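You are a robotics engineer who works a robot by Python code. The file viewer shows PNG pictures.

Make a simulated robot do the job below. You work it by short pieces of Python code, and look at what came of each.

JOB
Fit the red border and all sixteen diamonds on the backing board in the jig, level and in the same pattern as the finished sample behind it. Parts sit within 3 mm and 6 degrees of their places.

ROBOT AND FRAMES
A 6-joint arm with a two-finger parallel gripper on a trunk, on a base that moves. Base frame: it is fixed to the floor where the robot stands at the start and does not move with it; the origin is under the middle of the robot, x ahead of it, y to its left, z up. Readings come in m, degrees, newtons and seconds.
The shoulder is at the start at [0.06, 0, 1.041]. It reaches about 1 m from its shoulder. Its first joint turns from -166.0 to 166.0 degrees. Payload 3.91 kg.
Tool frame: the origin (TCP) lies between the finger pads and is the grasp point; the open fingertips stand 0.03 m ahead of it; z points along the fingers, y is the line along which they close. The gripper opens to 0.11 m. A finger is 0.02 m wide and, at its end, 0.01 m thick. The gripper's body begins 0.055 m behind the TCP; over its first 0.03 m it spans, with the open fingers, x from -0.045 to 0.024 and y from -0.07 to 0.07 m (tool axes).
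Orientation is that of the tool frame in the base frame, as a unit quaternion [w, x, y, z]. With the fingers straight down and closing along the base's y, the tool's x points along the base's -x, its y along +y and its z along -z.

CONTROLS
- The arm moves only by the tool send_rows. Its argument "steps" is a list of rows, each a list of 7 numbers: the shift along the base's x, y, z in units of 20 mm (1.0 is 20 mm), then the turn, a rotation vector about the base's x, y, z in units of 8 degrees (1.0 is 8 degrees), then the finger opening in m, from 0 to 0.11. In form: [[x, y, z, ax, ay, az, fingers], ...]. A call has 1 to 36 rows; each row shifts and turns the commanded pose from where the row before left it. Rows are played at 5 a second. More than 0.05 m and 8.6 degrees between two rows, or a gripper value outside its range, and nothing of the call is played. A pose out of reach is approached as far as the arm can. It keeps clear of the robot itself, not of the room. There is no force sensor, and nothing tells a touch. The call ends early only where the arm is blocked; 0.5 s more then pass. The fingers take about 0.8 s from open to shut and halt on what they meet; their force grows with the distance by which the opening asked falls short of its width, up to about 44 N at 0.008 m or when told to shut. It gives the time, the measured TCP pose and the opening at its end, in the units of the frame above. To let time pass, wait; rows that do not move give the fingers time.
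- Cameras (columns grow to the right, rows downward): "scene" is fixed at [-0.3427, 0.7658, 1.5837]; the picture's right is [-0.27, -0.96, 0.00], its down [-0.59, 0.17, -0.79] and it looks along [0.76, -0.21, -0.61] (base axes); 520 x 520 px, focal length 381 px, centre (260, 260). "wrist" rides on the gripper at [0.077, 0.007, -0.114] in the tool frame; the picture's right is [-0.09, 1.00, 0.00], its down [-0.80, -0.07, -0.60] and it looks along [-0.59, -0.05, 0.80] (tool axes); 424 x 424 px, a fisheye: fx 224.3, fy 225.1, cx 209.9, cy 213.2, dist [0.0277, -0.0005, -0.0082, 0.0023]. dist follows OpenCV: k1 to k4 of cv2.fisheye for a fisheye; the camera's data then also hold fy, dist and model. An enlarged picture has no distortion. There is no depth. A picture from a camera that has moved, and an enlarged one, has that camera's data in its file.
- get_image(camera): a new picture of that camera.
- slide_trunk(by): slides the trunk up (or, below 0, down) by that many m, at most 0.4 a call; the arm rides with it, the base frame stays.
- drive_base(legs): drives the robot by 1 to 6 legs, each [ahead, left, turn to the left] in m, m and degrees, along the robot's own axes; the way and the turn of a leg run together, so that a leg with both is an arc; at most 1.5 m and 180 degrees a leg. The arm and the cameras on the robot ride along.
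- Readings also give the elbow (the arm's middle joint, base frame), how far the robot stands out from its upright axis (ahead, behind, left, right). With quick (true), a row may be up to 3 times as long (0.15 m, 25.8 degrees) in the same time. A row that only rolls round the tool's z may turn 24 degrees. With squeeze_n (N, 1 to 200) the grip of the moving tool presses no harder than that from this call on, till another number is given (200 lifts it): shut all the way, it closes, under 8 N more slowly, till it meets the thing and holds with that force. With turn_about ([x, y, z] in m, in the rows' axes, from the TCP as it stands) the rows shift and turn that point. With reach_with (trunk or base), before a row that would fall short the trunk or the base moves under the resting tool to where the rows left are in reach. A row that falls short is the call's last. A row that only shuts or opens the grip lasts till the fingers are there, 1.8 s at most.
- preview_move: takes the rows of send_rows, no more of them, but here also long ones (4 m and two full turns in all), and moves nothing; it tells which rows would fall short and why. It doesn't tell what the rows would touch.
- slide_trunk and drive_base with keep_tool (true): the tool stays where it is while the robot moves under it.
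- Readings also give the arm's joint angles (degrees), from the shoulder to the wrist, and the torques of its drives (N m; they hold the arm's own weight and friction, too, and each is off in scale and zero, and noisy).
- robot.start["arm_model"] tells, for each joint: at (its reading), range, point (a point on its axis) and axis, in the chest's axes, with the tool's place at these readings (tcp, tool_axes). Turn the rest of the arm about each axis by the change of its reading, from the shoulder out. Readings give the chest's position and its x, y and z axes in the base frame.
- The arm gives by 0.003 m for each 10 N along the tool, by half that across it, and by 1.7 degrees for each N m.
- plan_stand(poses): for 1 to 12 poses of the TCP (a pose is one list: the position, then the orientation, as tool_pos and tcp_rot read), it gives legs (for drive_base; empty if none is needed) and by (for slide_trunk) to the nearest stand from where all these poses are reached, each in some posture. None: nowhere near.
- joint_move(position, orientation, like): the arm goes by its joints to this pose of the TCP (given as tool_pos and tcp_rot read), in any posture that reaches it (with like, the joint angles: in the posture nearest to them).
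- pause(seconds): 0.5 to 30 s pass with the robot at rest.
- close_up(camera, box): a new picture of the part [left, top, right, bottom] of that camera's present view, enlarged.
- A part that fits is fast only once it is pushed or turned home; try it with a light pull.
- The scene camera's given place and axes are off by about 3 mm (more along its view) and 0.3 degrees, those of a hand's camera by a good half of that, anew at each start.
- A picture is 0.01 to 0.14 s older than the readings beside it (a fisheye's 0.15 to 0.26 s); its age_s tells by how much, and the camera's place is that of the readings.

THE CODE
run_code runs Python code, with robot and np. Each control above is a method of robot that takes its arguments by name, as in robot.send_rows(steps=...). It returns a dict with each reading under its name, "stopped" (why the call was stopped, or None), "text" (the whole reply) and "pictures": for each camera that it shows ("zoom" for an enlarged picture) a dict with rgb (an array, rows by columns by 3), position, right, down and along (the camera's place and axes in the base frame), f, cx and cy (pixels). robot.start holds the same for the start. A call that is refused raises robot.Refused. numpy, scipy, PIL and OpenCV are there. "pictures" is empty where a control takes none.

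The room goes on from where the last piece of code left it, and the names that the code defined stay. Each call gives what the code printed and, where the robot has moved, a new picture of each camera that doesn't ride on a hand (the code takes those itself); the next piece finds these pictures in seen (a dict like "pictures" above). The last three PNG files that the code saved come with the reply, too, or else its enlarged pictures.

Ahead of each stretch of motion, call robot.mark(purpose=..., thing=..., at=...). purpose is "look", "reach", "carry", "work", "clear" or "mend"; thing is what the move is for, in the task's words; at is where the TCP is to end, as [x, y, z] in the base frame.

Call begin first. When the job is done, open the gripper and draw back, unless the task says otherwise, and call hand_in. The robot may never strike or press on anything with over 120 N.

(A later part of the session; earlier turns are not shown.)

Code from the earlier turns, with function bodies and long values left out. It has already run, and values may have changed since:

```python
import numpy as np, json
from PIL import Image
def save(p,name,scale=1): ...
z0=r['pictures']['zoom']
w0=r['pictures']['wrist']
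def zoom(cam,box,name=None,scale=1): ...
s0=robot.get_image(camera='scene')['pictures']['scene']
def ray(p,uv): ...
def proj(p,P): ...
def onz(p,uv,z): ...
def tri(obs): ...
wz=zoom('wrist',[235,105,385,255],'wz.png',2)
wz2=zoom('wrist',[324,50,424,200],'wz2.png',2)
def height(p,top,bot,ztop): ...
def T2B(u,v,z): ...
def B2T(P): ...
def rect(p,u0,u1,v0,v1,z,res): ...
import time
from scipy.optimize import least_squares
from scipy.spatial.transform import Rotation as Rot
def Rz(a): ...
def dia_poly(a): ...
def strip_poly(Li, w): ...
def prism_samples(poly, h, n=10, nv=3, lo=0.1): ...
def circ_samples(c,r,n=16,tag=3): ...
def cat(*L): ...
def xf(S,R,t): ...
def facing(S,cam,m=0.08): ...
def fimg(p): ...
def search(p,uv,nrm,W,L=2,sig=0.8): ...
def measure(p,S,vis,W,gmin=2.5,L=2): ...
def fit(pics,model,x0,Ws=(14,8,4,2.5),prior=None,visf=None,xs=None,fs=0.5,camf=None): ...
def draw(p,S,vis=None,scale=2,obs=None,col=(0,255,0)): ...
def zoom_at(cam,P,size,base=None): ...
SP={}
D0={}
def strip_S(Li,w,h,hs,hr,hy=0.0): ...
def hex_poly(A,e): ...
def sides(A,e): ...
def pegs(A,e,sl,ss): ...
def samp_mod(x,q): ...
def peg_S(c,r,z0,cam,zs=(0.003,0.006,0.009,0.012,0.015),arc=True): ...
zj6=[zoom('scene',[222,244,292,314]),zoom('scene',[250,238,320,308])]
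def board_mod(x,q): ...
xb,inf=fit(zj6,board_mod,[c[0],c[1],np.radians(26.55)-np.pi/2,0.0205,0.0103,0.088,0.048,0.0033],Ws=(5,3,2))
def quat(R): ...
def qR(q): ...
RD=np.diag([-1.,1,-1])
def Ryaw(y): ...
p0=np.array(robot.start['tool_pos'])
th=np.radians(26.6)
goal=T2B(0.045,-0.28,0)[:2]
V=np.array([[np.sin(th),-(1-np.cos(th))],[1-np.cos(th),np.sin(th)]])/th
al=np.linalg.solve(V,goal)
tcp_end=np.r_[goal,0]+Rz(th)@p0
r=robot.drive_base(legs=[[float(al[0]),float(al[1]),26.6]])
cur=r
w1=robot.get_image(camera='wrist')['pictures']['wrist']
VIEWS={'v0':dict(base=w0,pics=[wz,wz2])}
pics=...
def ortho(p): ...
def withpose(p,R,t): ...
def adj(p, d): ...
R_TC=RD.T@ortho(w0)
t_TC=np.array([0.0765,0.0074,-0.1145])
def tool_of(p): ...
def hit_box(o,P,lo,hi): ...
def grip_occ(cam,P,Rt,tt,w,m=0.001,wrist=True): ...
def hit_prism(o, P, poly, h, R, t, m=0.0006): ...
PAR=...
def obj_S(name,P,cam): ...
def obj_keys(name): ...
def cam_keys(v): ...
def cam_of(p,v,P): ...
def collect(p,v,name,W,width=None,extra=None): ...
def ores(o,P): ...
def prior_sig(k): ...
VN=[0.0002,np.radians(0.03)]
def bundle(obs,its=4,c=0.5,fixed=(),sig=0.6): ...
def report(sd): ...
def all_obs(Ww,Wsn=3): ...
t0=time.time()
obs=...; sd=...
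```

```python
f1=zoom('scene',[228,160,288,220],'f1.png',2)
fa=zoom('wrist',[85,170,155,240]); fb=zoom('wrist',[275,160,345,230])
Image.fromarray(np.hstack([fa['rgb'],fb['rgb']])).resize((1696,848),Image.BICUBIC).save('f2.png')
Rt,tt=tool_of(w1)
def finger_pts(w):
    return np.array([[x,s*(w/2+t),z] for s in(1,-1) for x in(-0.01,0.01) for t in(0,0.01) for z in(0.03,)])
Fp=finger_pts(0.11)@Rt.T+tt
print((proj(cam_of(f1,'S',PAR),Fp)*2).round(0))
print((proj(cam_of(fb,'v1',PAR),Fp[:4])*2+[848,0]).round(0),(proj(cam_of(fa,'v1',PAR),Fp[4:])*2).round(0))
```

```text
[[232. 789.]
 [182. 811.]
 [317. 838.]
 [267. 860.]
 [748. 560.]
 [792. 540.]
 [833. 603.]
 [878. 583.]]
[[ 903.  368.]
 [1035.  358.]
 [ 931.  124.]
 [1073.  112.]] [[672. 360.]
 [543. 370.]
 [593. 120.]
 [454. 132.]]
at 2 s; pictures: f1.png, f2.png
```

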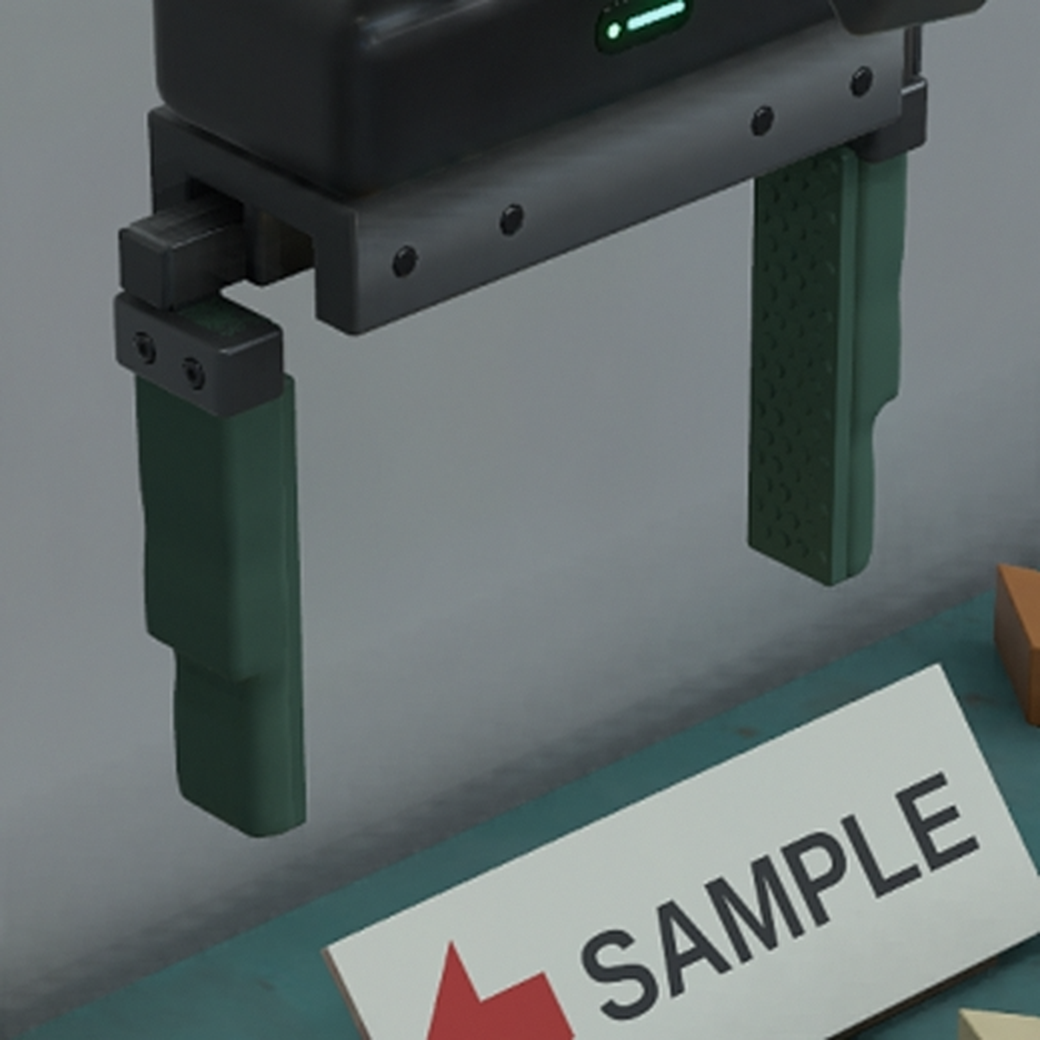

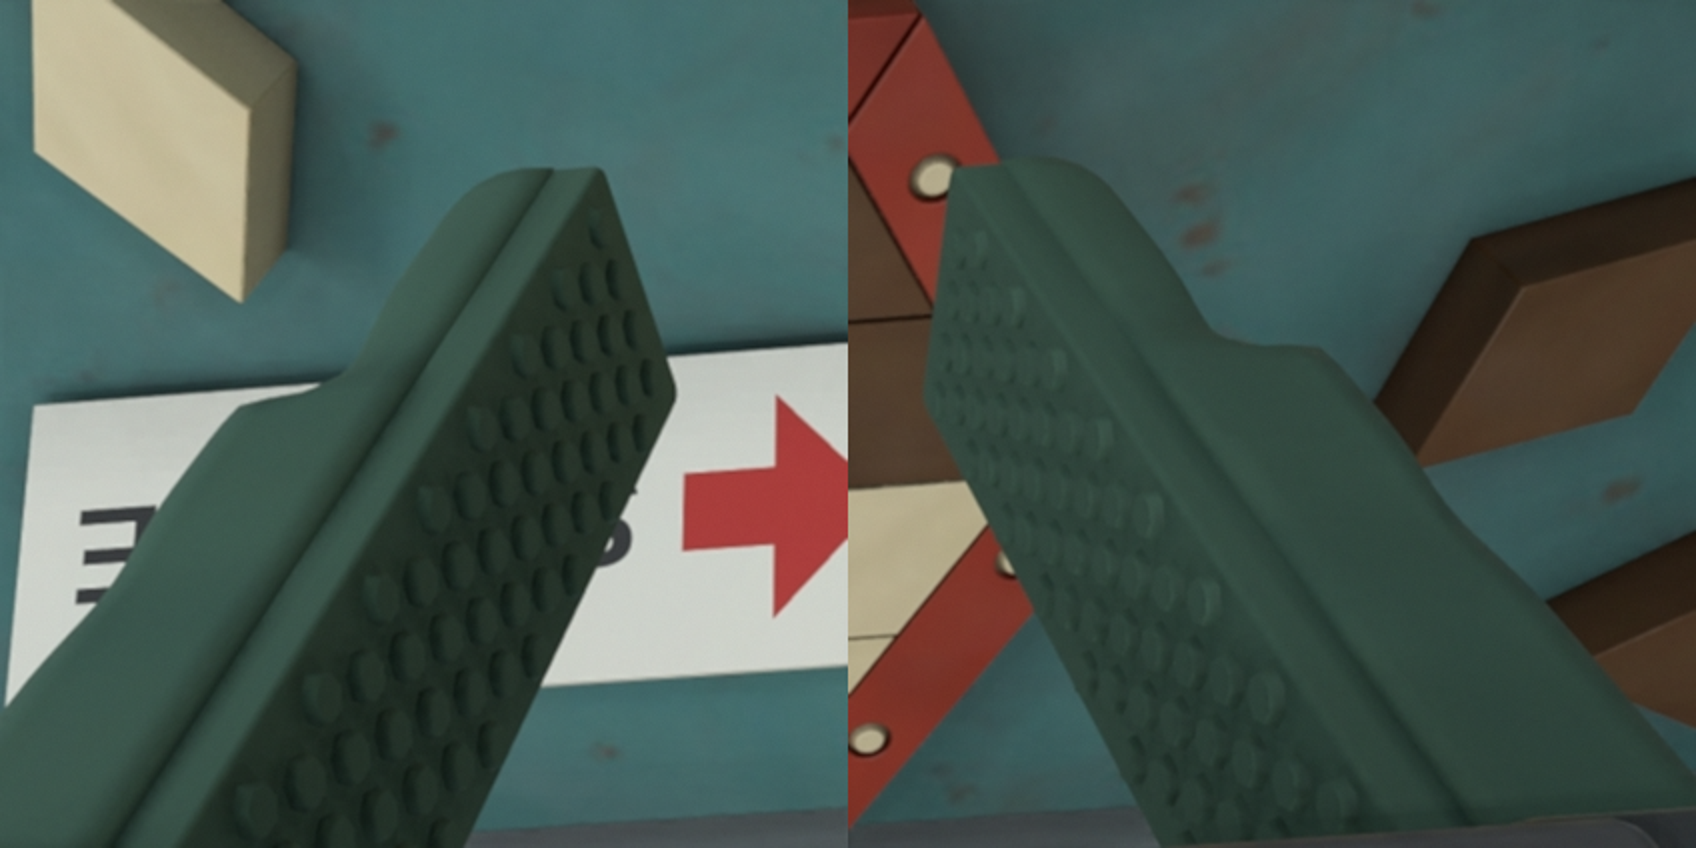

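```python
PAR['fx']=0.0097; PAR['fy']=0.0003; PAR['fz']=0.03
_obj_S=obj_S; _obj_keys=obj_keys
def finger_S(P,w):
    Pn=[];T=[];N1=[];N2=[];G_=[]
    for s in(1,-1):
        y=s*(w/2+P['fy'])
        for x in np.linspace(-0.008,0.008,9): Pn.append([x,y,P['fz']]);T.append([1,0,0]);N1.append([0,-s,0]);N2.append([0,-s,0]);G_.append(7)
        for z in np.linspace(0.003,0.028,9):
            Pn.append([-P['fx'],y,z]);T.append([0,0,1]);N1.append([0,-s,0]);N2.append([0,-s,0]);G_.append(8)
            Pn.append([P['fx'],y,z]);T.append([0,0,1]);N1.append([0,-s,0]);N2.append([1,0,0]);G_.append(9)
        for t in(0.001,0.0018,0.0026): Pn.append([P['fx'],y+s*t,P['fz']]);T.append([0,1,0]);N1.append([1,0,0]);N2.append([1,0,0]);G_.append(10)
    return tuple(np.array(x,float) for x in(Pn,T,N1,N2,G_))
def true_tool(v,P):
    b=VIEWS[v]['base']; b={k:b[k] for k in('position','right','down','along')}|{'_f':0}
    return tool_of(adj(b,np.array([P.get(f'{v}:{i}',0) for i in range(6)])))
def obj_S(name,P,cam):
    if name[:2]=='F@':
        v=name[2:]; Rt,tt=true_tool(v,P); return xf(finger_S(P,VIEWS[v]['w']),Rt,tt)
    return _obj_S(name,P,cam)
def obj_keys(name):
    if name[:2]=='F@': return ['fx','fy']+[f'{name[2:]}:{i}' for i in range(6)]
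    return _obj_keys(name)
def collectF(p,v,name,W):
    q=cam_of(p,v,PAR); S=obj_S(name,PAR,q['position']); vis,_=facing(S,q['position'])
    idx,uv,nr=measure(q,S,vis,W)
    return dict(p={k:p[k] for k in p if k not in('rgb','_f')}|{'_f':0},v=v,name=name,idx=idx,uv=uv,nr=nr)
# bundle(): keep keys unique per observation
def bundle(obs,its=4,c=0.5,fixed=(),sig=0.6):
    keys=[]
    for o in obs:
        o['ks']=[k for k in dict.fromkeys(obj_keys(o['name'])+cam_keys(o['v'])) if k not in fixed]
        for k in o['ks']:
            if k not in keys: keys.append(k); PAR.setdefault(k,0.)
    ix={k:i for i,k in enumerate(keys)}; n=len(keys)
    for it in range(its):
        H=np.zeros((n,n)); g=np.zeros(n); R_=[]
        for o in obs:
            r=ores(o,PAR); R_.append(r); o['r']=r
            if it==0:
                J=[]
                for k in o['ks']:
                    P2=dict(PAR); P2[k]+=1e-5; J.append((ores(o,P2)-r)/1e-5)
                o['J']=np.array(J).T; o['ii']=[ix[k] for k in o['ks']]
            w=o.get('wt',1)/(1+(r/c)**2)/sig**2/4; J=o['J']; ii=o['ii']
            H[np.ix_(ii,ii)]+=J.T@(J*w[:,None]); g[ii]+=J.T@(w*r)
        for k,i in ix.items():
            s=prior_sig(k)
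            if s: H[i,i]+=1/s**2; g[i]+=PAR[k]/s**2
            elif k in PRI: H[i,i]+=1/PRI[k][1]**2; g[i]+=(PAR[k]-PRI[k][0])/PRI[k][1]**2
            else: H[i,i]+=1/0.05**2
        d=-np.linalg.solve(H,g)
        for k,i in ix.items(): PAR[k]+=d[i]
    sd=dict(zip(keys,np.sqrt(np.diag(np.linalg.inv(H)))))
    r=np.concatenate(R_); return sd,len(r),np.median(np.abs(r))
PRI={'fy':(0.0003,0.0003),'fx':(0.0097,0.0004),'hl':(0.088,0.00005),'hs':(0.048,0.00005)}
# seed the mount shift from hand-picked pad corners
Rt,tt=tool_of(w1); Pc=np.array([[0.0097,0.0553,0.03],[-0.0097,0.0553,0.03],[0.0097,-0.0553,0.03],[-0.0097,-0.0553,0.03]])@Rt.T+tt
uvp=np.array([(955-848,166),(923-848,402),(602,166),(679,398)])/2
def rs(d):
    P=dict(PAR); P['W0'],P['W1'],P['W2']=d
    return np.r_[(proj(cam_of(fb,'v1',P),Pc[:2])-uvp[:2]).ravel(),(proj(cam_of(fa,'v1',P),Pc[2:])-uvp[2:]).ravel()]
s=least_squares(rs,[0,0,0],x_scale=1e-3); print(s.x*1000,s.fun.round(1))
PAR['W0'],PAR['W1'],PAR['W2']=s.x
sd,n,med=bundle(obs,c=5,its=6,fixed=('W0','W1','W2')); print(n,med)
FOB=[(fa,'v1','F@v1'),(fb,'v1','F@v1'),(f1,'S','F@v1')]
for Ww,c in((5,1.5),(3,0.6)):
    obs=all_obs(3)+[collectF(p,v,nm,Ww) for p,v,nm in FOB]; sd,n,med=bundle(obs,c=c,its=5); print(Ww,len(obs),n,med,[np.median(np.abs(o['r'])).round(2) for o in obs[-3:]])
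report(sd); print(PAR['fx'],PAR['fy'])
q=cam_of(f1,'S',PAR); draw(q,obj_S('F@v1',PAR,None)).save('f1.png')
q=cam_of(fa,'v1',PAR); draw(q,obj_S('F@v1',PAR,None)).save('f2.png')
```

```text
[ 0.1657951  -2.04958475  0.20939969] [-0.6  0.7  0.8  0.4 -0.  -0.2 -0.1 -0.9]
5534 0.18786255887369824
5 78 5715 0.1882626372290833 [np.float64(0.45), np.float64(0.46), np.float64(0.44)]
3 78 5722 0.18101661340788458 [np.float64(0.31), np.float64(0.33), np.float64(0.33)]
S ['-4.45±0.75', '1.67±0.44', '7.68±0.74', '-0.13±0.02', '0.17±0.04', '0.08±0.03']
W ['0.48±0.10', '-2.24±0.12', '1.34±0.25', '0.30±0.03', '-0.04±0.03', '0.15±0.03']
{'zt': np.float64(868.31), 'zb': np.float64(869.37), 'a': np.float64(39.27), 'h': np.float64(19.26), 'Ls': np.float64(79.26), 'Ll': np.float64(119.14), 'w': np.float64(19.88), 'hs': np.float64(47.98), 'hl': np.float64(87.99), 'hr': np.float64(4.13), 'eo': np.float64(19.82), 'ep': np.float64(10.1), 'pr': np.float64(3.92), 'B.x': np.float64(458.57), 'B.y': np.float64(514.63)} 26.432 sd {'zt': np.float64(0.32), 'zb': np.float64(0.32), 'B.x': np.float64(0.24), 'B.y': np.float64(0.21)}
v0 [np.float64(-0.18), np.float64(0.13), np.float64(-0.05), np.float64(-0.01), np.float64(-0.02), np.float64(0.03)]
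v1 [np.float64(0.19), np.float64(-0.07), np.float64(0.07), np.float64(0.02), np.float64(0.02), np.float64(-0.02)]
0.009633715199688888 -0.0001588391884632099
at 2 s; pictures: f1.png, f2.png
```

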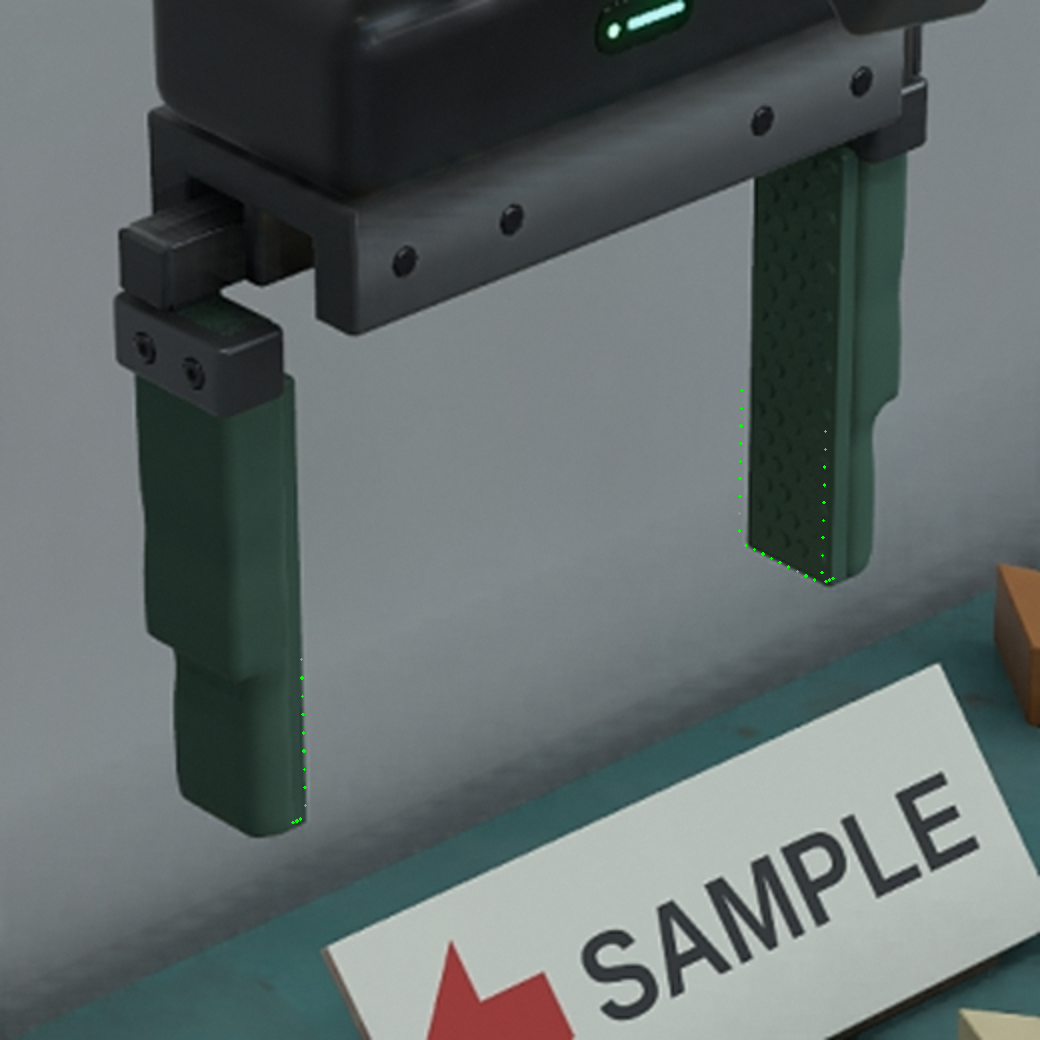

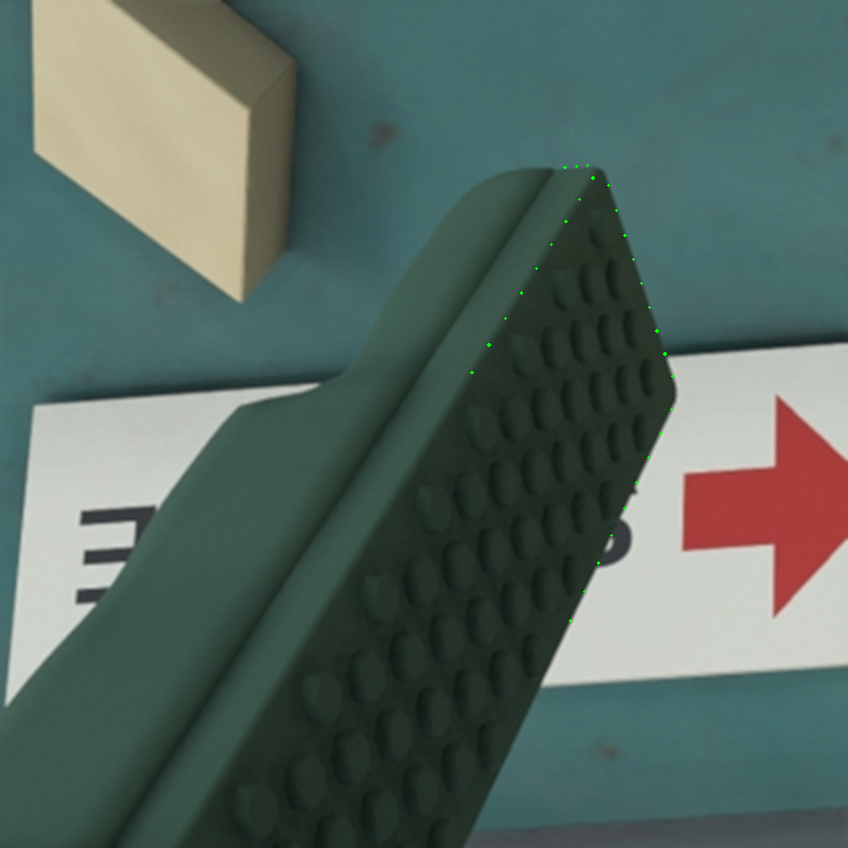

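```python
VN=[0.0005,np.radians(0.08)]
for Ww,c in((7,2),(4,1),(3,0.6)):
    obs=all_obs(3)+[collectF(p,v,nm,Ww) for p,v,nm in FOB]; sd,n,med=bundle(obs,c=c,its=5); print(Ww,len(obs),n,med,[(len(o['r']),np.median(np.abs(o['r'])).round(2)) for o in obs[-3:]])
report(sd); print(PAR['fx'],PAR['fy'])
qs=cam_of(s0,'S',PAR)
print('wall',B2T(onz(qs,np.array([(40,1038),(245,890),(812,476),(835,462)])/2,0.0)).round(3))
qz=cam_of(z0,'S',PAR); qw=cam_of(w1,'v1',PAR)
for a,b in(((217,45),(325,455)),((241,99),(323,392)),((355,43),(171,405))):
    X,e=tri([(qz,np.array(a)),(qw,np.array(b)/2)]); print('sign',B2T(X).round(3),np.round(e,4))
for k in D0: print(k,B2T(np.array([PAR[k+'.x'],PAR[k+'.y'],0]))[:2].round(4),round((np.degrees(PAR[k+'.a']-PAR['B.a']))%360,1))
```

```text
7 78 5739 0.19687225249320844 [(30, np.float64(0.49)), (29, np.float64(0.35)), (42, np.float64(2.01))]
4 78 5740 0.18398594930032408 [(29, np.float64(0.55)), (29, np.float64(0.36)), (39, np.float64(2.98))]
3 78 5716 0.17484351164867068 [(29, np.float64(0.42)), (29, np.float64(0.38)), (21, np.float64(0.44))]
S ['-3.48±1.16', '2.38±0.60', '6.34±0.97', '-0.12±0.02', '0.11±0.05', '0.03±0.04']
W ['0.48±0.18', '-2.33±0.18', '1.22±0.27', '0.28±0.06', '-0.03±0.06', '0.08±0.04']
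{'zt': np.float64(867.79), 'zb': np.float64(868.87), 'a': np.float64(39.32), 'h': np.float64(19.29), 'Ls': np.float64(79.38), 'Ll': np.float64(119.28), 'w': np.float64(19.9), 'hs': np.float64(48.0), 'hl': np.float64(88.0), 'hr': np.float64(4.13), 'eo': np.float64(19.94), 'ep': np.float64(10.21), 'pr': np.float64(3.92), 'B.x': np.float64(458.22), 'B.y': np.float64(514.83)} 26.511 sd {'zt': np.float64(0.5), 'zb': np.float64(0.5), 'B.x': np.float64(0.46), 'B.y': np.float64(0.44)}
v0 [np.float64(-0.54), np.float64(0.34), np.float64(-0.19), np.float64(-0.02), np.float64(-0.02), np.float64(0.05)]
v1 [np.float64(0.54), np.float64(-0.15), np.float64(0.13), np.float64(0.05), np.float64(0.06), np.float64(-0.03)]
0.00959574004398996 -0.0001335473693209059
wall [[-0.875  0.498  0.   ]
 [-0.479  0.499  0.   ]
 [ 1.742  0.517  0.   ]
 [ 1.888  0.509  0.   ]]
sign [0.14  0.399 0.904] [0.0004 0.0004]
sign [0.144 0.366 0.852] [0.0009 0.0009]
sign [0.311 0.361 0.855] [0.001 0.001]
c_a [-0.3947  0.0767] 256.5
c_b [-0.4485  0.2981] 255.9
c_c [-0.1733  0.1559] 272.7
b_a [-0.4047  0.1687] 285.8
b_b [-0.2626  0.0468] 176.8
b_c [-0.2056  0.263 ] 252.8
b_d [-0.1967  0.3619] 224.0
b_e [-0.248   0.4355] 181.3
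o_a [-0.3588  0.3605] 251.8
o_b [-0.3345  0.2534] 262.4
c_d [0.2357 0.1191] 303.9
c_e [0.2591 0.3038] 275.9
c_f [0.329  0.2969] 252.9
o_c [0.3941 0.4323] 265.6
o_d [0.4558 0.3394] 257.6
b_f [0.4436 0.248 ] 167.1
s_a [-0.2728  0.1014] 356.2
l_a [-0.2675  0.2097] 92.3
s_b [0.3898 0.0752] 187.9
s_c [0.34  0.152] 164.6
l_b [0.2915 0.2127] 183.2
s_d [0.4731 0.1346] 272.9
at 2 s; pictures: none, as the robot has not moved
```

```python
HEAD=lambda: PAR['B.a']+np.pi/2
Rt,tt=tool_of(w1)
def yaw_of(R): return np.arctan2(-R[0,1],R[1,1])
CMD={'p':tt.copy(),'R':Ryaw(yaw_of(Rt)),'g':0.11,'yaw':yaw_of(Rt)}
LOG=[]
def rows_from(poses):
    rows=[]; p=CMD['p']; R=CMD['R']
    for (p1,R1,g) in poses:
        rv=np.degrees(Rot.from_matrix(R1@R.T).as_rotvec())
        rows.append([float(v) for v in np.r_[(p1-p)/0.02,rv/8,g]]); p,R=p1,R1
    return rows
def play(poses,**kw):
    global cur
    for i in range(0,len(poses),36):
        ch=poses[i:i+36]
        cur=robot.send_rows(steps=rows_from(ch),**kw)
        y=yaw_of(ch[-1][1]); yy=CMD['yaw']
        for _,R_,_g in ch: yy+=(yaw_of(R_)-yy+np.pi)%(2*np.pi)-np.pi
        CMD.update(p=np.array(ch[-1][0]),R=ch[-1][1],g=ch[-1][2],yaw=yy)
        LOG.append((CMD['p'].copy(),CMD['R'].copy(),{k:v for k,v in cur.items() if k!='pictures'}))
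        if cur['stopped']: print('STOPPED',cur['stopped'],cur['text']); raise RuntimeError('stopped')
    return cur
def smooth(t): t=np.clip(t,0,1); return t*t*(3-2*t)
def path(p1,yaw1,za,zb,hump,g1=None,gspan=(0.1,0.6),v0=0.006,v1=0.005,vmax=0.046,acc=0.011,lean1=None,p0=None,yaw0=None,g0=None):
    """rise from the present pose to za, arc over to above p1 at zb, sink to p1; yaw (unwrapped) and fingers change on the way"""
    p0=CMD['p'] if p0 is None else p0; yaw0=CMD['yaw'] if yaw0 is None else yaw0; g0=CMD['g'] if g0 is None else g0; g1=g0 if g1 is None else g1
    l0=Rot.from_matrix(Ryaw(CMD['yaw']).T@CMD['R']).as_rotvec(); l1=np.zeros(3) if lean1 is None else np.array(lean1)
    za=max(za,p0[2]); zb=max(zb,p1[2]); t=np.linspace(0,1,400)[:,None]
    A=np.r_[p0[:2],za]; D=np.r_[p1[:2],zb]; B_=np.r_[p0[:2],max(hump,za)]; C_=np.r_[p1[:2],max(hump,zb)]
    mid=(1-t)**3*A+3*(1-t)**2*t*B_+3*(1-t)*t*t*C_+t**3*D
    up=np.linspace(p0,A,40); dn=np.linspace(D,p1,40)
    P=np.vstack([up,mid,dn]); s=np.r_[np.zeros(40),smooth(t[:,0]),np.ones(40)]
    dl=np.maximum(np.linalg.norm(np.diff(P,axis=0),axis=1),np.abs(np.diff(s))*(np.hypot(yaw1-yaw0,np.linalg.norm(l1-l0)))/np.radians(8.2)*vmax)
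    L=np.r_[0,np.cumsum(dl)]+np.arange(len(P))*1e-12
    for n in range(1,80):
        k=np.arange(n); v=np.minimum(vmax,np.minimum(v0+acc*k,v1+acc*(n-1-k)))
        if v.sum()>=L[-1]: break
    ls=np.cumsum(v)*L[-1]/v.sum(); out=[]
    for l in ls:
        p=np.array([np.interp(l,L,P[:,i]) for i in range(3)]); ss=np.interp(l,L,s)
        g=g0+(g1-g0)*np.clip((ss-gspan[0])/(gspan[1]-gspan[0]),0,1)
        out.append((p,Ryaw(yaw0+(yaw1-yaw0)*ss)@Rot.from_rotvec(l0+(l1-l0)*ss).as_matrix(),float(g)))
    return out
def line(p1,n,R1=None,g=None,p0=None,R0=None):
    p0=CMD['p'] if p0 is None else p0; R0=CMD['R'] if R0 is None else R0; R1=R0 if R1 is None else R1; g=CMD['g'] if g is None else g
    rv=Rot.from_matrix(R1@R0.T).as_rotvec()
    fr=np.cumsum(np.sin(np.pi*(np.arange(n)+0.7)/(n+0.4))); fr/=fr[-1]
    return [(p0+(np.array(p1)-p0)*f,Rot.from_rotvec(rv*f).as_matrix()@R0,g) for f in fr]
def fl(p): return [float(v) for v in p]
def state():
    w=robot.get_image(camera='wrist')['pictures']['wrist']; Rt,tt=tool_of(w)
    print('cmd',CMD['p'].round(4),'cam-cmd mm',((tt-CMD['p'])*1000).round(2),'deg',np.degrees(Rot.from_matrix(Rt@CMD['R'].T).as_rotvec()).round(2),'| read-cmd',((np.array(cur['tool_pos'])-CMD['p'])*1000).round(1),'grip',cur['grip_width'],'t',cur['time_s'])
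    return w
def near(y,ref,per=np.pi): return y+per*np.round((ref-y)/per)
k='l_a'; pk=np.array([PAR[k+'.x'],PAR[k+'.y'],PAR['zt']+0.03-0.015]); yk=near(PAR[k+'.a'],HEAD())
tr=path(pk+[0,0,0.04],yk,1.0,0.94,1.0,g1=0.046)
print(len(tr),robot.preview_move(steps=rows_from(tr))['text'])
robot.mark(purpose='reach',thing='long red border strip',at=fl(pk))
play(tr); w2=state(); save(w2,'w.png',2); print(cur['text'])
```

```text
13 every row is in reach
cmd [0.3969 0.7858 0.9228] cam-cmd mm [-1.25 -0.82  0.19] deg [-0.03 -0.08 -0.18] | read-cmd [-2.6 -1.4 -0.7] grip 0.0458 t 5.8
time_s: 5.8
tool_pos: [0.3943, 0.7844, 0.9221]
tcp_rot: [0.001, -0.248, 0.969, -0.001]
grip_width: 0.0458
joint angles: [-43.1, 44.3, 0.0, 82.3, -0.1, 53.4, 41.0]
joint torques: [-0.84, -22.19, -1.1, -5.59, -0.7, 0.27, 0.02]
elbow: [0.243, 0.5647, 1.3846]
joints allow a turn about the tool's z of: [130.0, -210.0]
trunk travel left (down, up): [-0.456, 0.084]
robot x, y, heading: [0.097, 0.2873, 26.4]
stands out: [0.538, 0.28, 0.418, 0.28]
chest position: [0.0969, 0.2898, 1.0409]
chest axes: [[0.895, 0.4461, -0.0009], [-0.4461, 0.895, -0.0012], [0.0002, 0.0015, 1.0]]
at 6 s; pictures: scene, w.png
```

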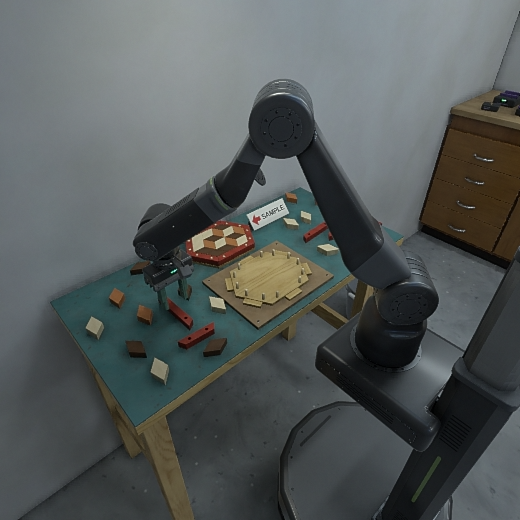

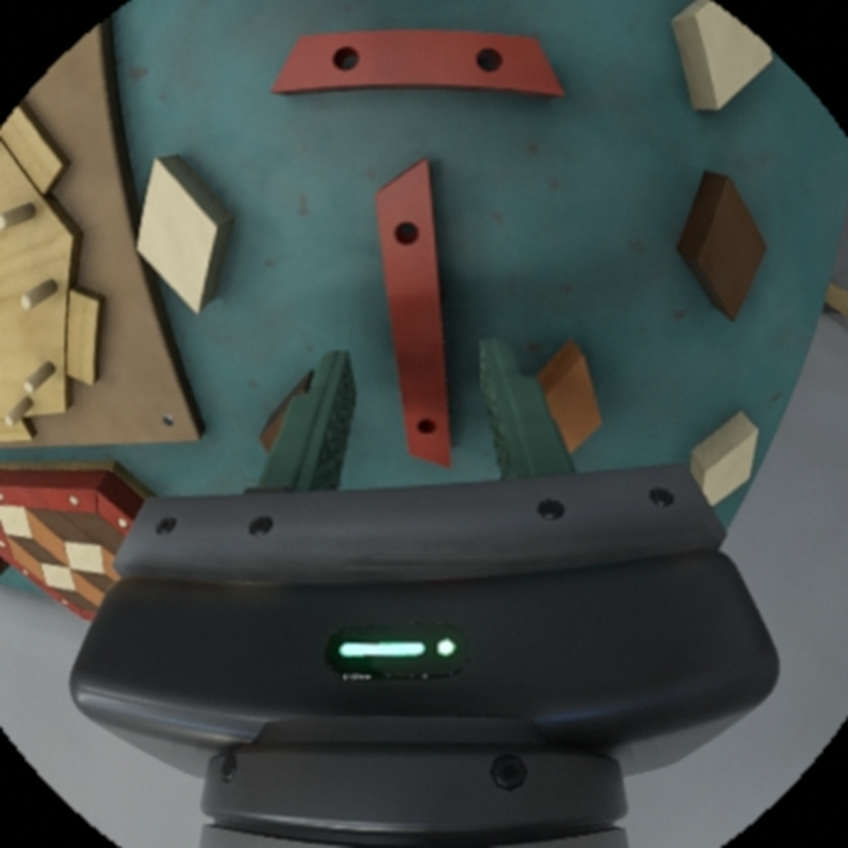

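```python
def add_view(v,w,boxes,names,width,fingers=True,scenef=True):
    pics=[zoom('wrist',b) for b in boxes]
    VIEWS[v]=dict(base=w,pics=pics,w=width,names=names)
    for i in range(6): PAR.setdefault(f'{v}:{i}',0.)
    Rt,tt=tool_of(w); tip=tt+Rt@[0,0,0.018]
    if fingers:
        for s in(1,-1):
            FOB.append((zoom_at('wrist',tip+Rt@[0,s*width/2,0],70,base=cam_of(w,v,PAR)),v,'F@'+v))
    if scenef:
        FOB.append((zoom_at('scene',tip,60,base=cam_of(s0,'S',PAR)),'S','F@'+v))
def add_scene_views(): pass
add_view('v2',w2,[[150,70,260,180],[160,140,260,240],[125,0,215,90],[205,0,295,90],[55,70,145,160],[310,75,400,165],[0,50,110,160],[320,170,410,260]],['l_a','s_a','c_c','b_a','c_b','c_a','B'],0.046)
def rebundle(sched=((7,2),(4,1),(3,0.6))):
    global obs,sd
    for Ww,c in sched:
        obs=all_obs(Ww)+FROZEN+[o for o in (collectF(p,v,nm,Ww) for p,v,nm in FOB) if len(o['idx'])>4]; sd,n,med=bundle(obs,c=c,its=5)
    print(len(obs),n,med,[(o['v'],o['name'],len(o['r']),float(np.median(np.abs(o['r'])).round(2))) for o in obs if o['name'][0]=='F'])
    report(sd)
FROZEN=[]
rebundle(((14,4),(7,2),(4,1),(3,0.6)))
p,v,nm=FOB[-1]; q=cam_of(p,'S',PAR); draw(q,obj_S(nm,PAR,None)).save('f1.png')
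q=cam_of(VIEWS['v2']['pics'][0],'v2',PAR); draw(q,obj_S('l_a',PAR,None)).save('f2.png')
```

```text
93 6330 0.18760864118690512 [('v1', 'F@v1', 29, 1.76), ('v1', 'F@v1', 29, 0.19), ('S', 'F@v1', 24, 1.75), ('v2', 'F@v2', 22, 0.65), ('v2', 'F@v2', 25, 0.19), ('S', 'F@v2', 25, 1.07)]
S ['-2.78±0.83', '2.31±0.49', '5.29±0.72', '-0.12±0.02', '0.08±0.04', '0.01±0.03']
W ['0.50±0.14', '-2.27±0.16', '0.58±0.18', '0.29±0.05', '-0.00±0.05', '0.09±0.04']
{'zt': np.float64(868.52), 'zb': np.float64(869.56), 'a': np.float64(39.32), 'h': np.float64(19.29), 'Ls': np.float64(79.4), 'Ll': np.float64(119.17), 'w': np.float64(19.89), 'hs': np.float64(48.0), 'hl': np.float64(88.0), 'hr': np.float64(4.22), 'eo': np.float64(19.97), 'ep': np.float64(10.21), 'pr': np.float64(3.91), 'B.x': np.float64(457.53), 'B.y': np.float64(514.78)} 26.535 sd {'zt': np.float64(0.38), 'zb': np.float64(0.39), 'B.x': np.float64(0.34), 'B.y': np.float64(0.33)}
v0 [np.float64(-0.67), np.float64(0.3), np.float64(-0.29), np.float64(-0.02), np.float64(-0.03), np.float64(0.02)]
v1 [np.float64(0.7), np.float64(-0.25), np.float64(-0.19), np.float64(0.05), np.float64(0.05), np.float64(-0.07)]
v2 [np.float64(-0.1), np.float64(0.19), np.float64(0.48), np.float64(0.01), np.float64(0.03), np.float64(-0.02)]
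at 6 s; pictures: f1.png, f2.png
```

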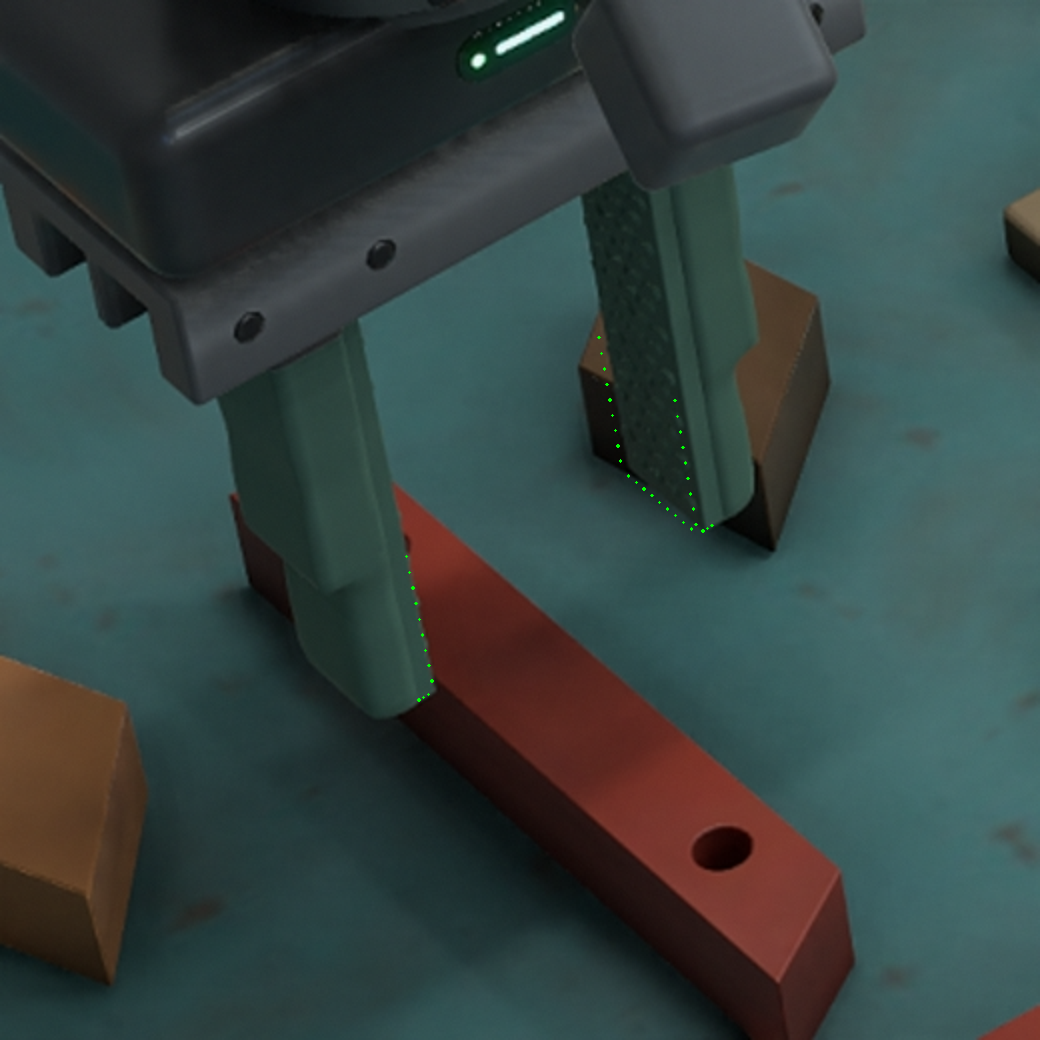

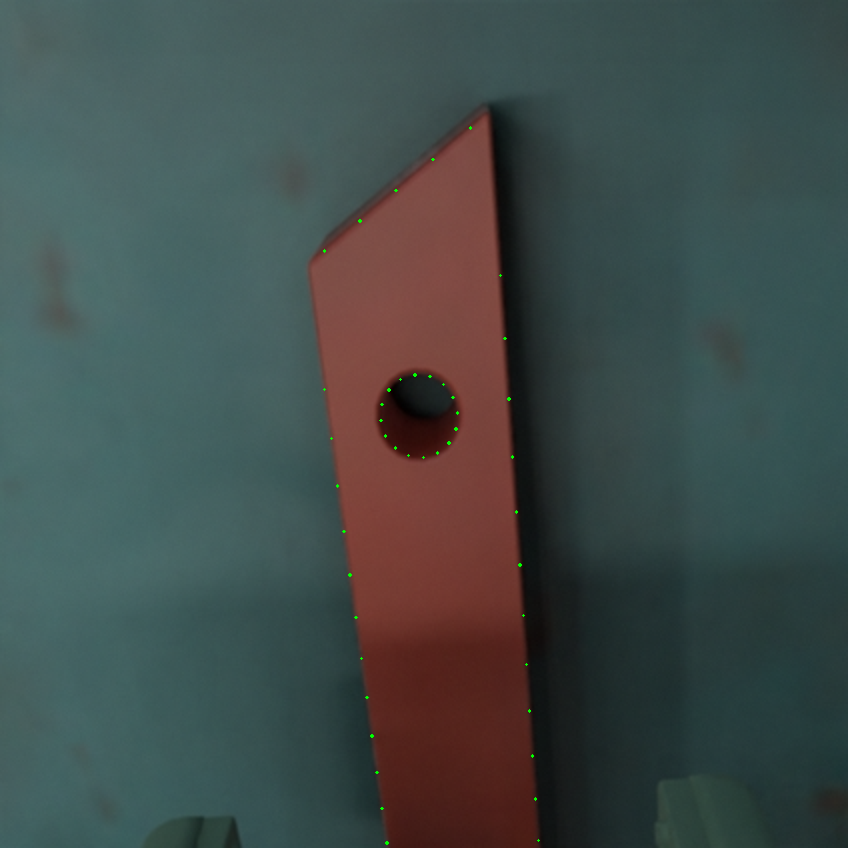

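```python
Rt,tt=true_tool('v2',PAR)
k='l_a'; pk=np.array([PAR[k+'.x'],PAR[k+'.y'],PAR['zt']+0.03-0.015]); yk=near(PAR[k+'.a'],CMD['yaw'])
BIAS=tt-CMD['p']; YB=(yaw_of(Rt)-CMD['yaw']+np.pi)%(2*np.pi)-np.pi; print(BIAS*1000,np.degrees(YB))
play(line(pk-BIAS,4,Ryaw(yk-YB)))
play([(CMD['p'],CMD['R'],0.0)],squeeze_n=30)
w3=state()
def slot(i):  # strip target: centre (top face) and yaw in base frame; sides 0..5 have normals 30,90,150,210,270,330 deg
    c,n,l=sides(0.04,PAR['ep'])[i]; R=Rz(PAR['B.a'])
    return R@np.r_[c,0]+[PAR['B.x'],PAR['B.y'],PAR['zb']+0.0196], PAR['B.a']+np.arctan2(n[1],n[0])-np.pi/2
def wrap(a): return (a+np.pi)%(2*np.pi)-np.pi
pt,yt=slot(1); y1=CMD['yaw']+wrap(yt-PAR[k+'.a']); print(pt,np.degrees([yt,y1]))
assert 0.016<cur['grip_width']<0.022
hov=pt+[0,0,0.015+0.020+0.005]-BIAS
tr=path(hov,y1,0.92,0.94,0.97); print(len(tr),robot.preview_move(steps=rows_from(tr))['text'])
robot.mark(purpose='carry',thing='long red border strip',at=fl(pt+[0,0,0.015]))
play(tr); w4=state(); save(w4,'w.png',2)
sc=zoom_at('scene',pt,90,base=cam_of(s0,'S',PAR)); save(sc,'sc.png',2)
```

```text
[-0.85186516 -0.67485605 -0.10140517] -0.14618150372559355
cmd [0.3969 0.7865 0.8836] cam-cmd mm [-0.83  0.33  0.63] deg [-0.34 -0.02  0.09] | read-cmd [-0.7 -1.   0.5] grip 0.0189 t 8.8
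[0.52865605 0.55029925 0.8891599 ] [-63.46466037 -63.31847887]
17 every row is in reach
cmd [0.5295 0.551  0.9293] cam-cmd mm [-2.06 -0.03  0.05] deg [ 0.03 -0.1  -0.07] | read-cmd [-2.6 -0.5  0.6] grip 0.0189 t 13.2
at 13 s; pictures: scene, w.png, sc.png
```

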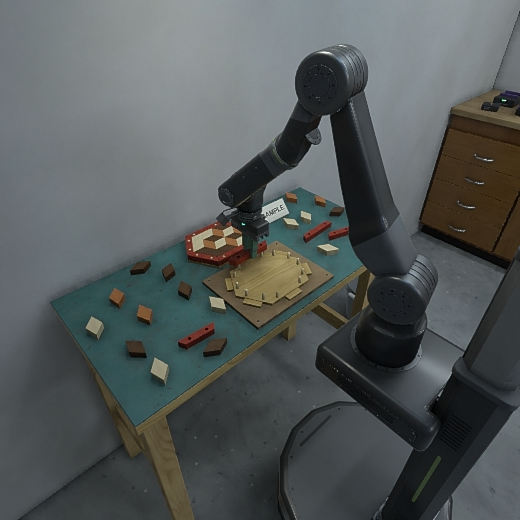

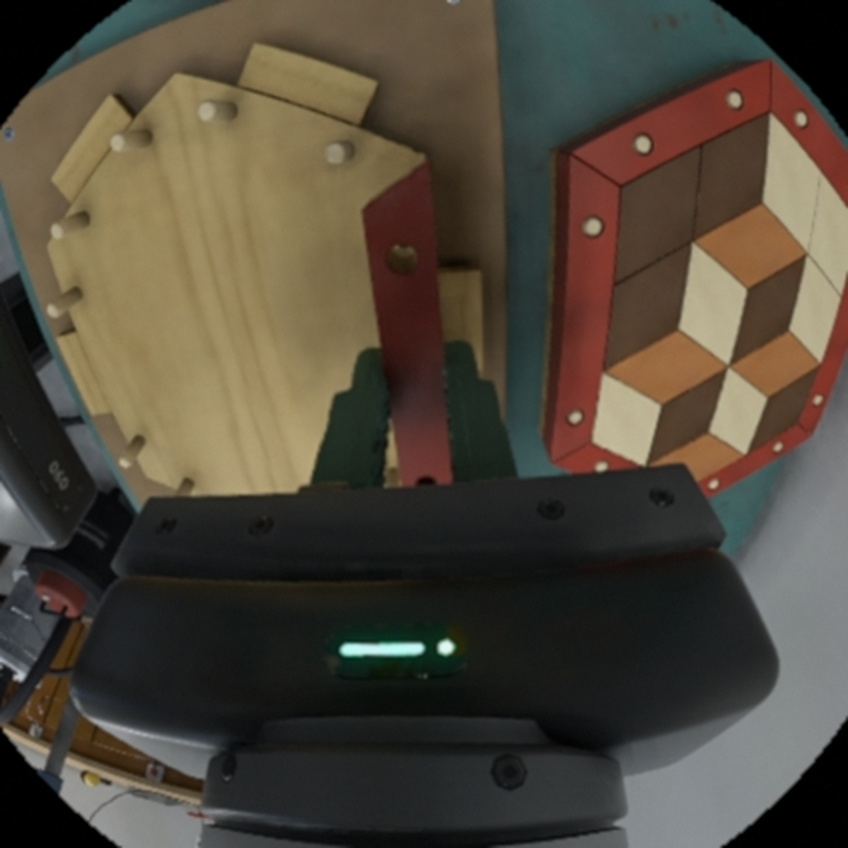

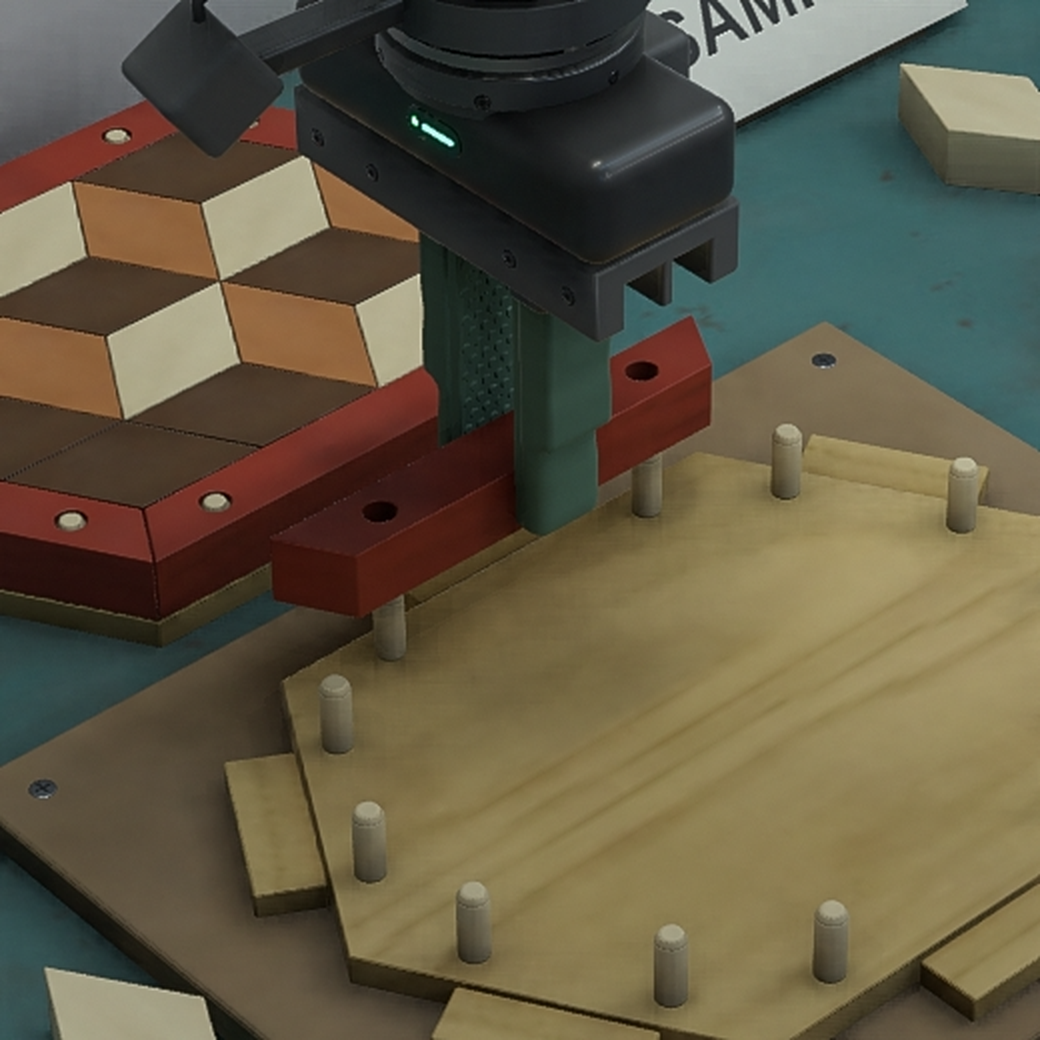

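```python
def bevel(S,cam,b):
    P,T,N1,N2,G_=S; m=G_<=2
    if not m.any(): return S
    d=cam-P; d/=np.linalg.norm(d,axis=1,keepdims=True)
    c=(N1+N2)/(1+(N1*N2).sum(1))[:,None]; mid=c/np.linalg.norm(c,axis=1,keepdims=True)
    n=np.cross(T,d); n/=np.linalg.norm(n,axis=1,keepdims=True)+1e-12; n*=np.sign((n*mid).sum(1))[:,None]
    sil=((N1*d).sum(1)*(N2*d).sum(1))<0
    mm=np.where(sil[:,None],n,mid)
    return (np.where(m[:,None],P+b*(mm-c),P),T,N1,N2,G_)
PAR['b']=0.0006; PAR['h']=0.0198; PAR['zt']+=0.0002
def obj_S(name,P,cam):
    if name[:2]=='F@':
        v=name[2:]; Rt,tt=true_tool(v,P); return xf(finger_S(P,VIEWS[v]['w']),Rt,tt)
    return bevel(_obj_S(name,P,cam),cam,P['b'])
def obj_keys(name):
    if name[:2]=='F@': return ['fx','fy']+[f'{name[2:]}:{i}' for i in range(6)]
    return _obj_keys(name)+['b']
rebundle(((4,1),(3,0.7),(3,0.6))); print(PAR['b'])
# zoomed look at a tile edge in the close view
p=VIEWS['v2']['pics'][4]; q=cam_of(p,'v2',PAR); draw(q,obj_S('c_c',PAR,q['position'])).save('f2.png')
```

```text
93 6324 0.18256131022670508 [('v1', 'F@v1', 29, 1.67), ('v1', 'F@v1', 29, 0.18), ('S', 'F@v1', 24, 1.84), ('v2', 'F@v2', 22, 0.81), ('v2', 'F@v2', 27, 0.23), ('S', 'F@v2', 22, 1.13)]
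S ['-2.79±0.83', '2.25±0.49', '5.32±0.72', '-0.12±0.02', '0.08±0.04', '0.01±0.03']
W ['0.51±0.14', '-2.25±0.16', '0.55±0.18', '0.29±0.05', '-0.01±0.05', '0.10±0.04']
{'zt': np.float64(868.61), 'zb': np.float64(869.64), 'a': np.float64(39.48), 'h': np.float64(19.42), 'Ls': np.float64(79.5), 'Ll': np.float64(119.29), 'w': np.float64(19.98), 'hs': np.float64(48.0), 'hl': np.float64(88.0), 'hr': np.float64(4.22), 'eo': np.float64(20.02), 'ep': np.float64(10.21), 'pr': np.float64(3.92), 'B.x': np.float64(457.49), 'B.y': np.float64(514.76)} 26.535 sd {'zt': np.float64(0.39), 'zb': np.float64(0.39), 'B.x': np.float64(0.34), 'B.y': np.float64(0.33)}
v0 [np.float64(-0.68), np.float64(0.31), np.float64(-0.29), np.float64(-0.02), np.float64(-0.03), np.float64(0.02)]
v1 [np.float64(0.69), np.float64(-0.26), np.float64(-0.19), np.float64(0.05), np.float64(0.05), np.float64(-0.07)]
v2 [np.float64(-0.08), np.float64(0.2), np.float64(0.48), np.float64(0.01), np.float64(0.02), np.float64(-0.02)]
0.0002614548223563804
at 13 s; pictures: f2.png
```

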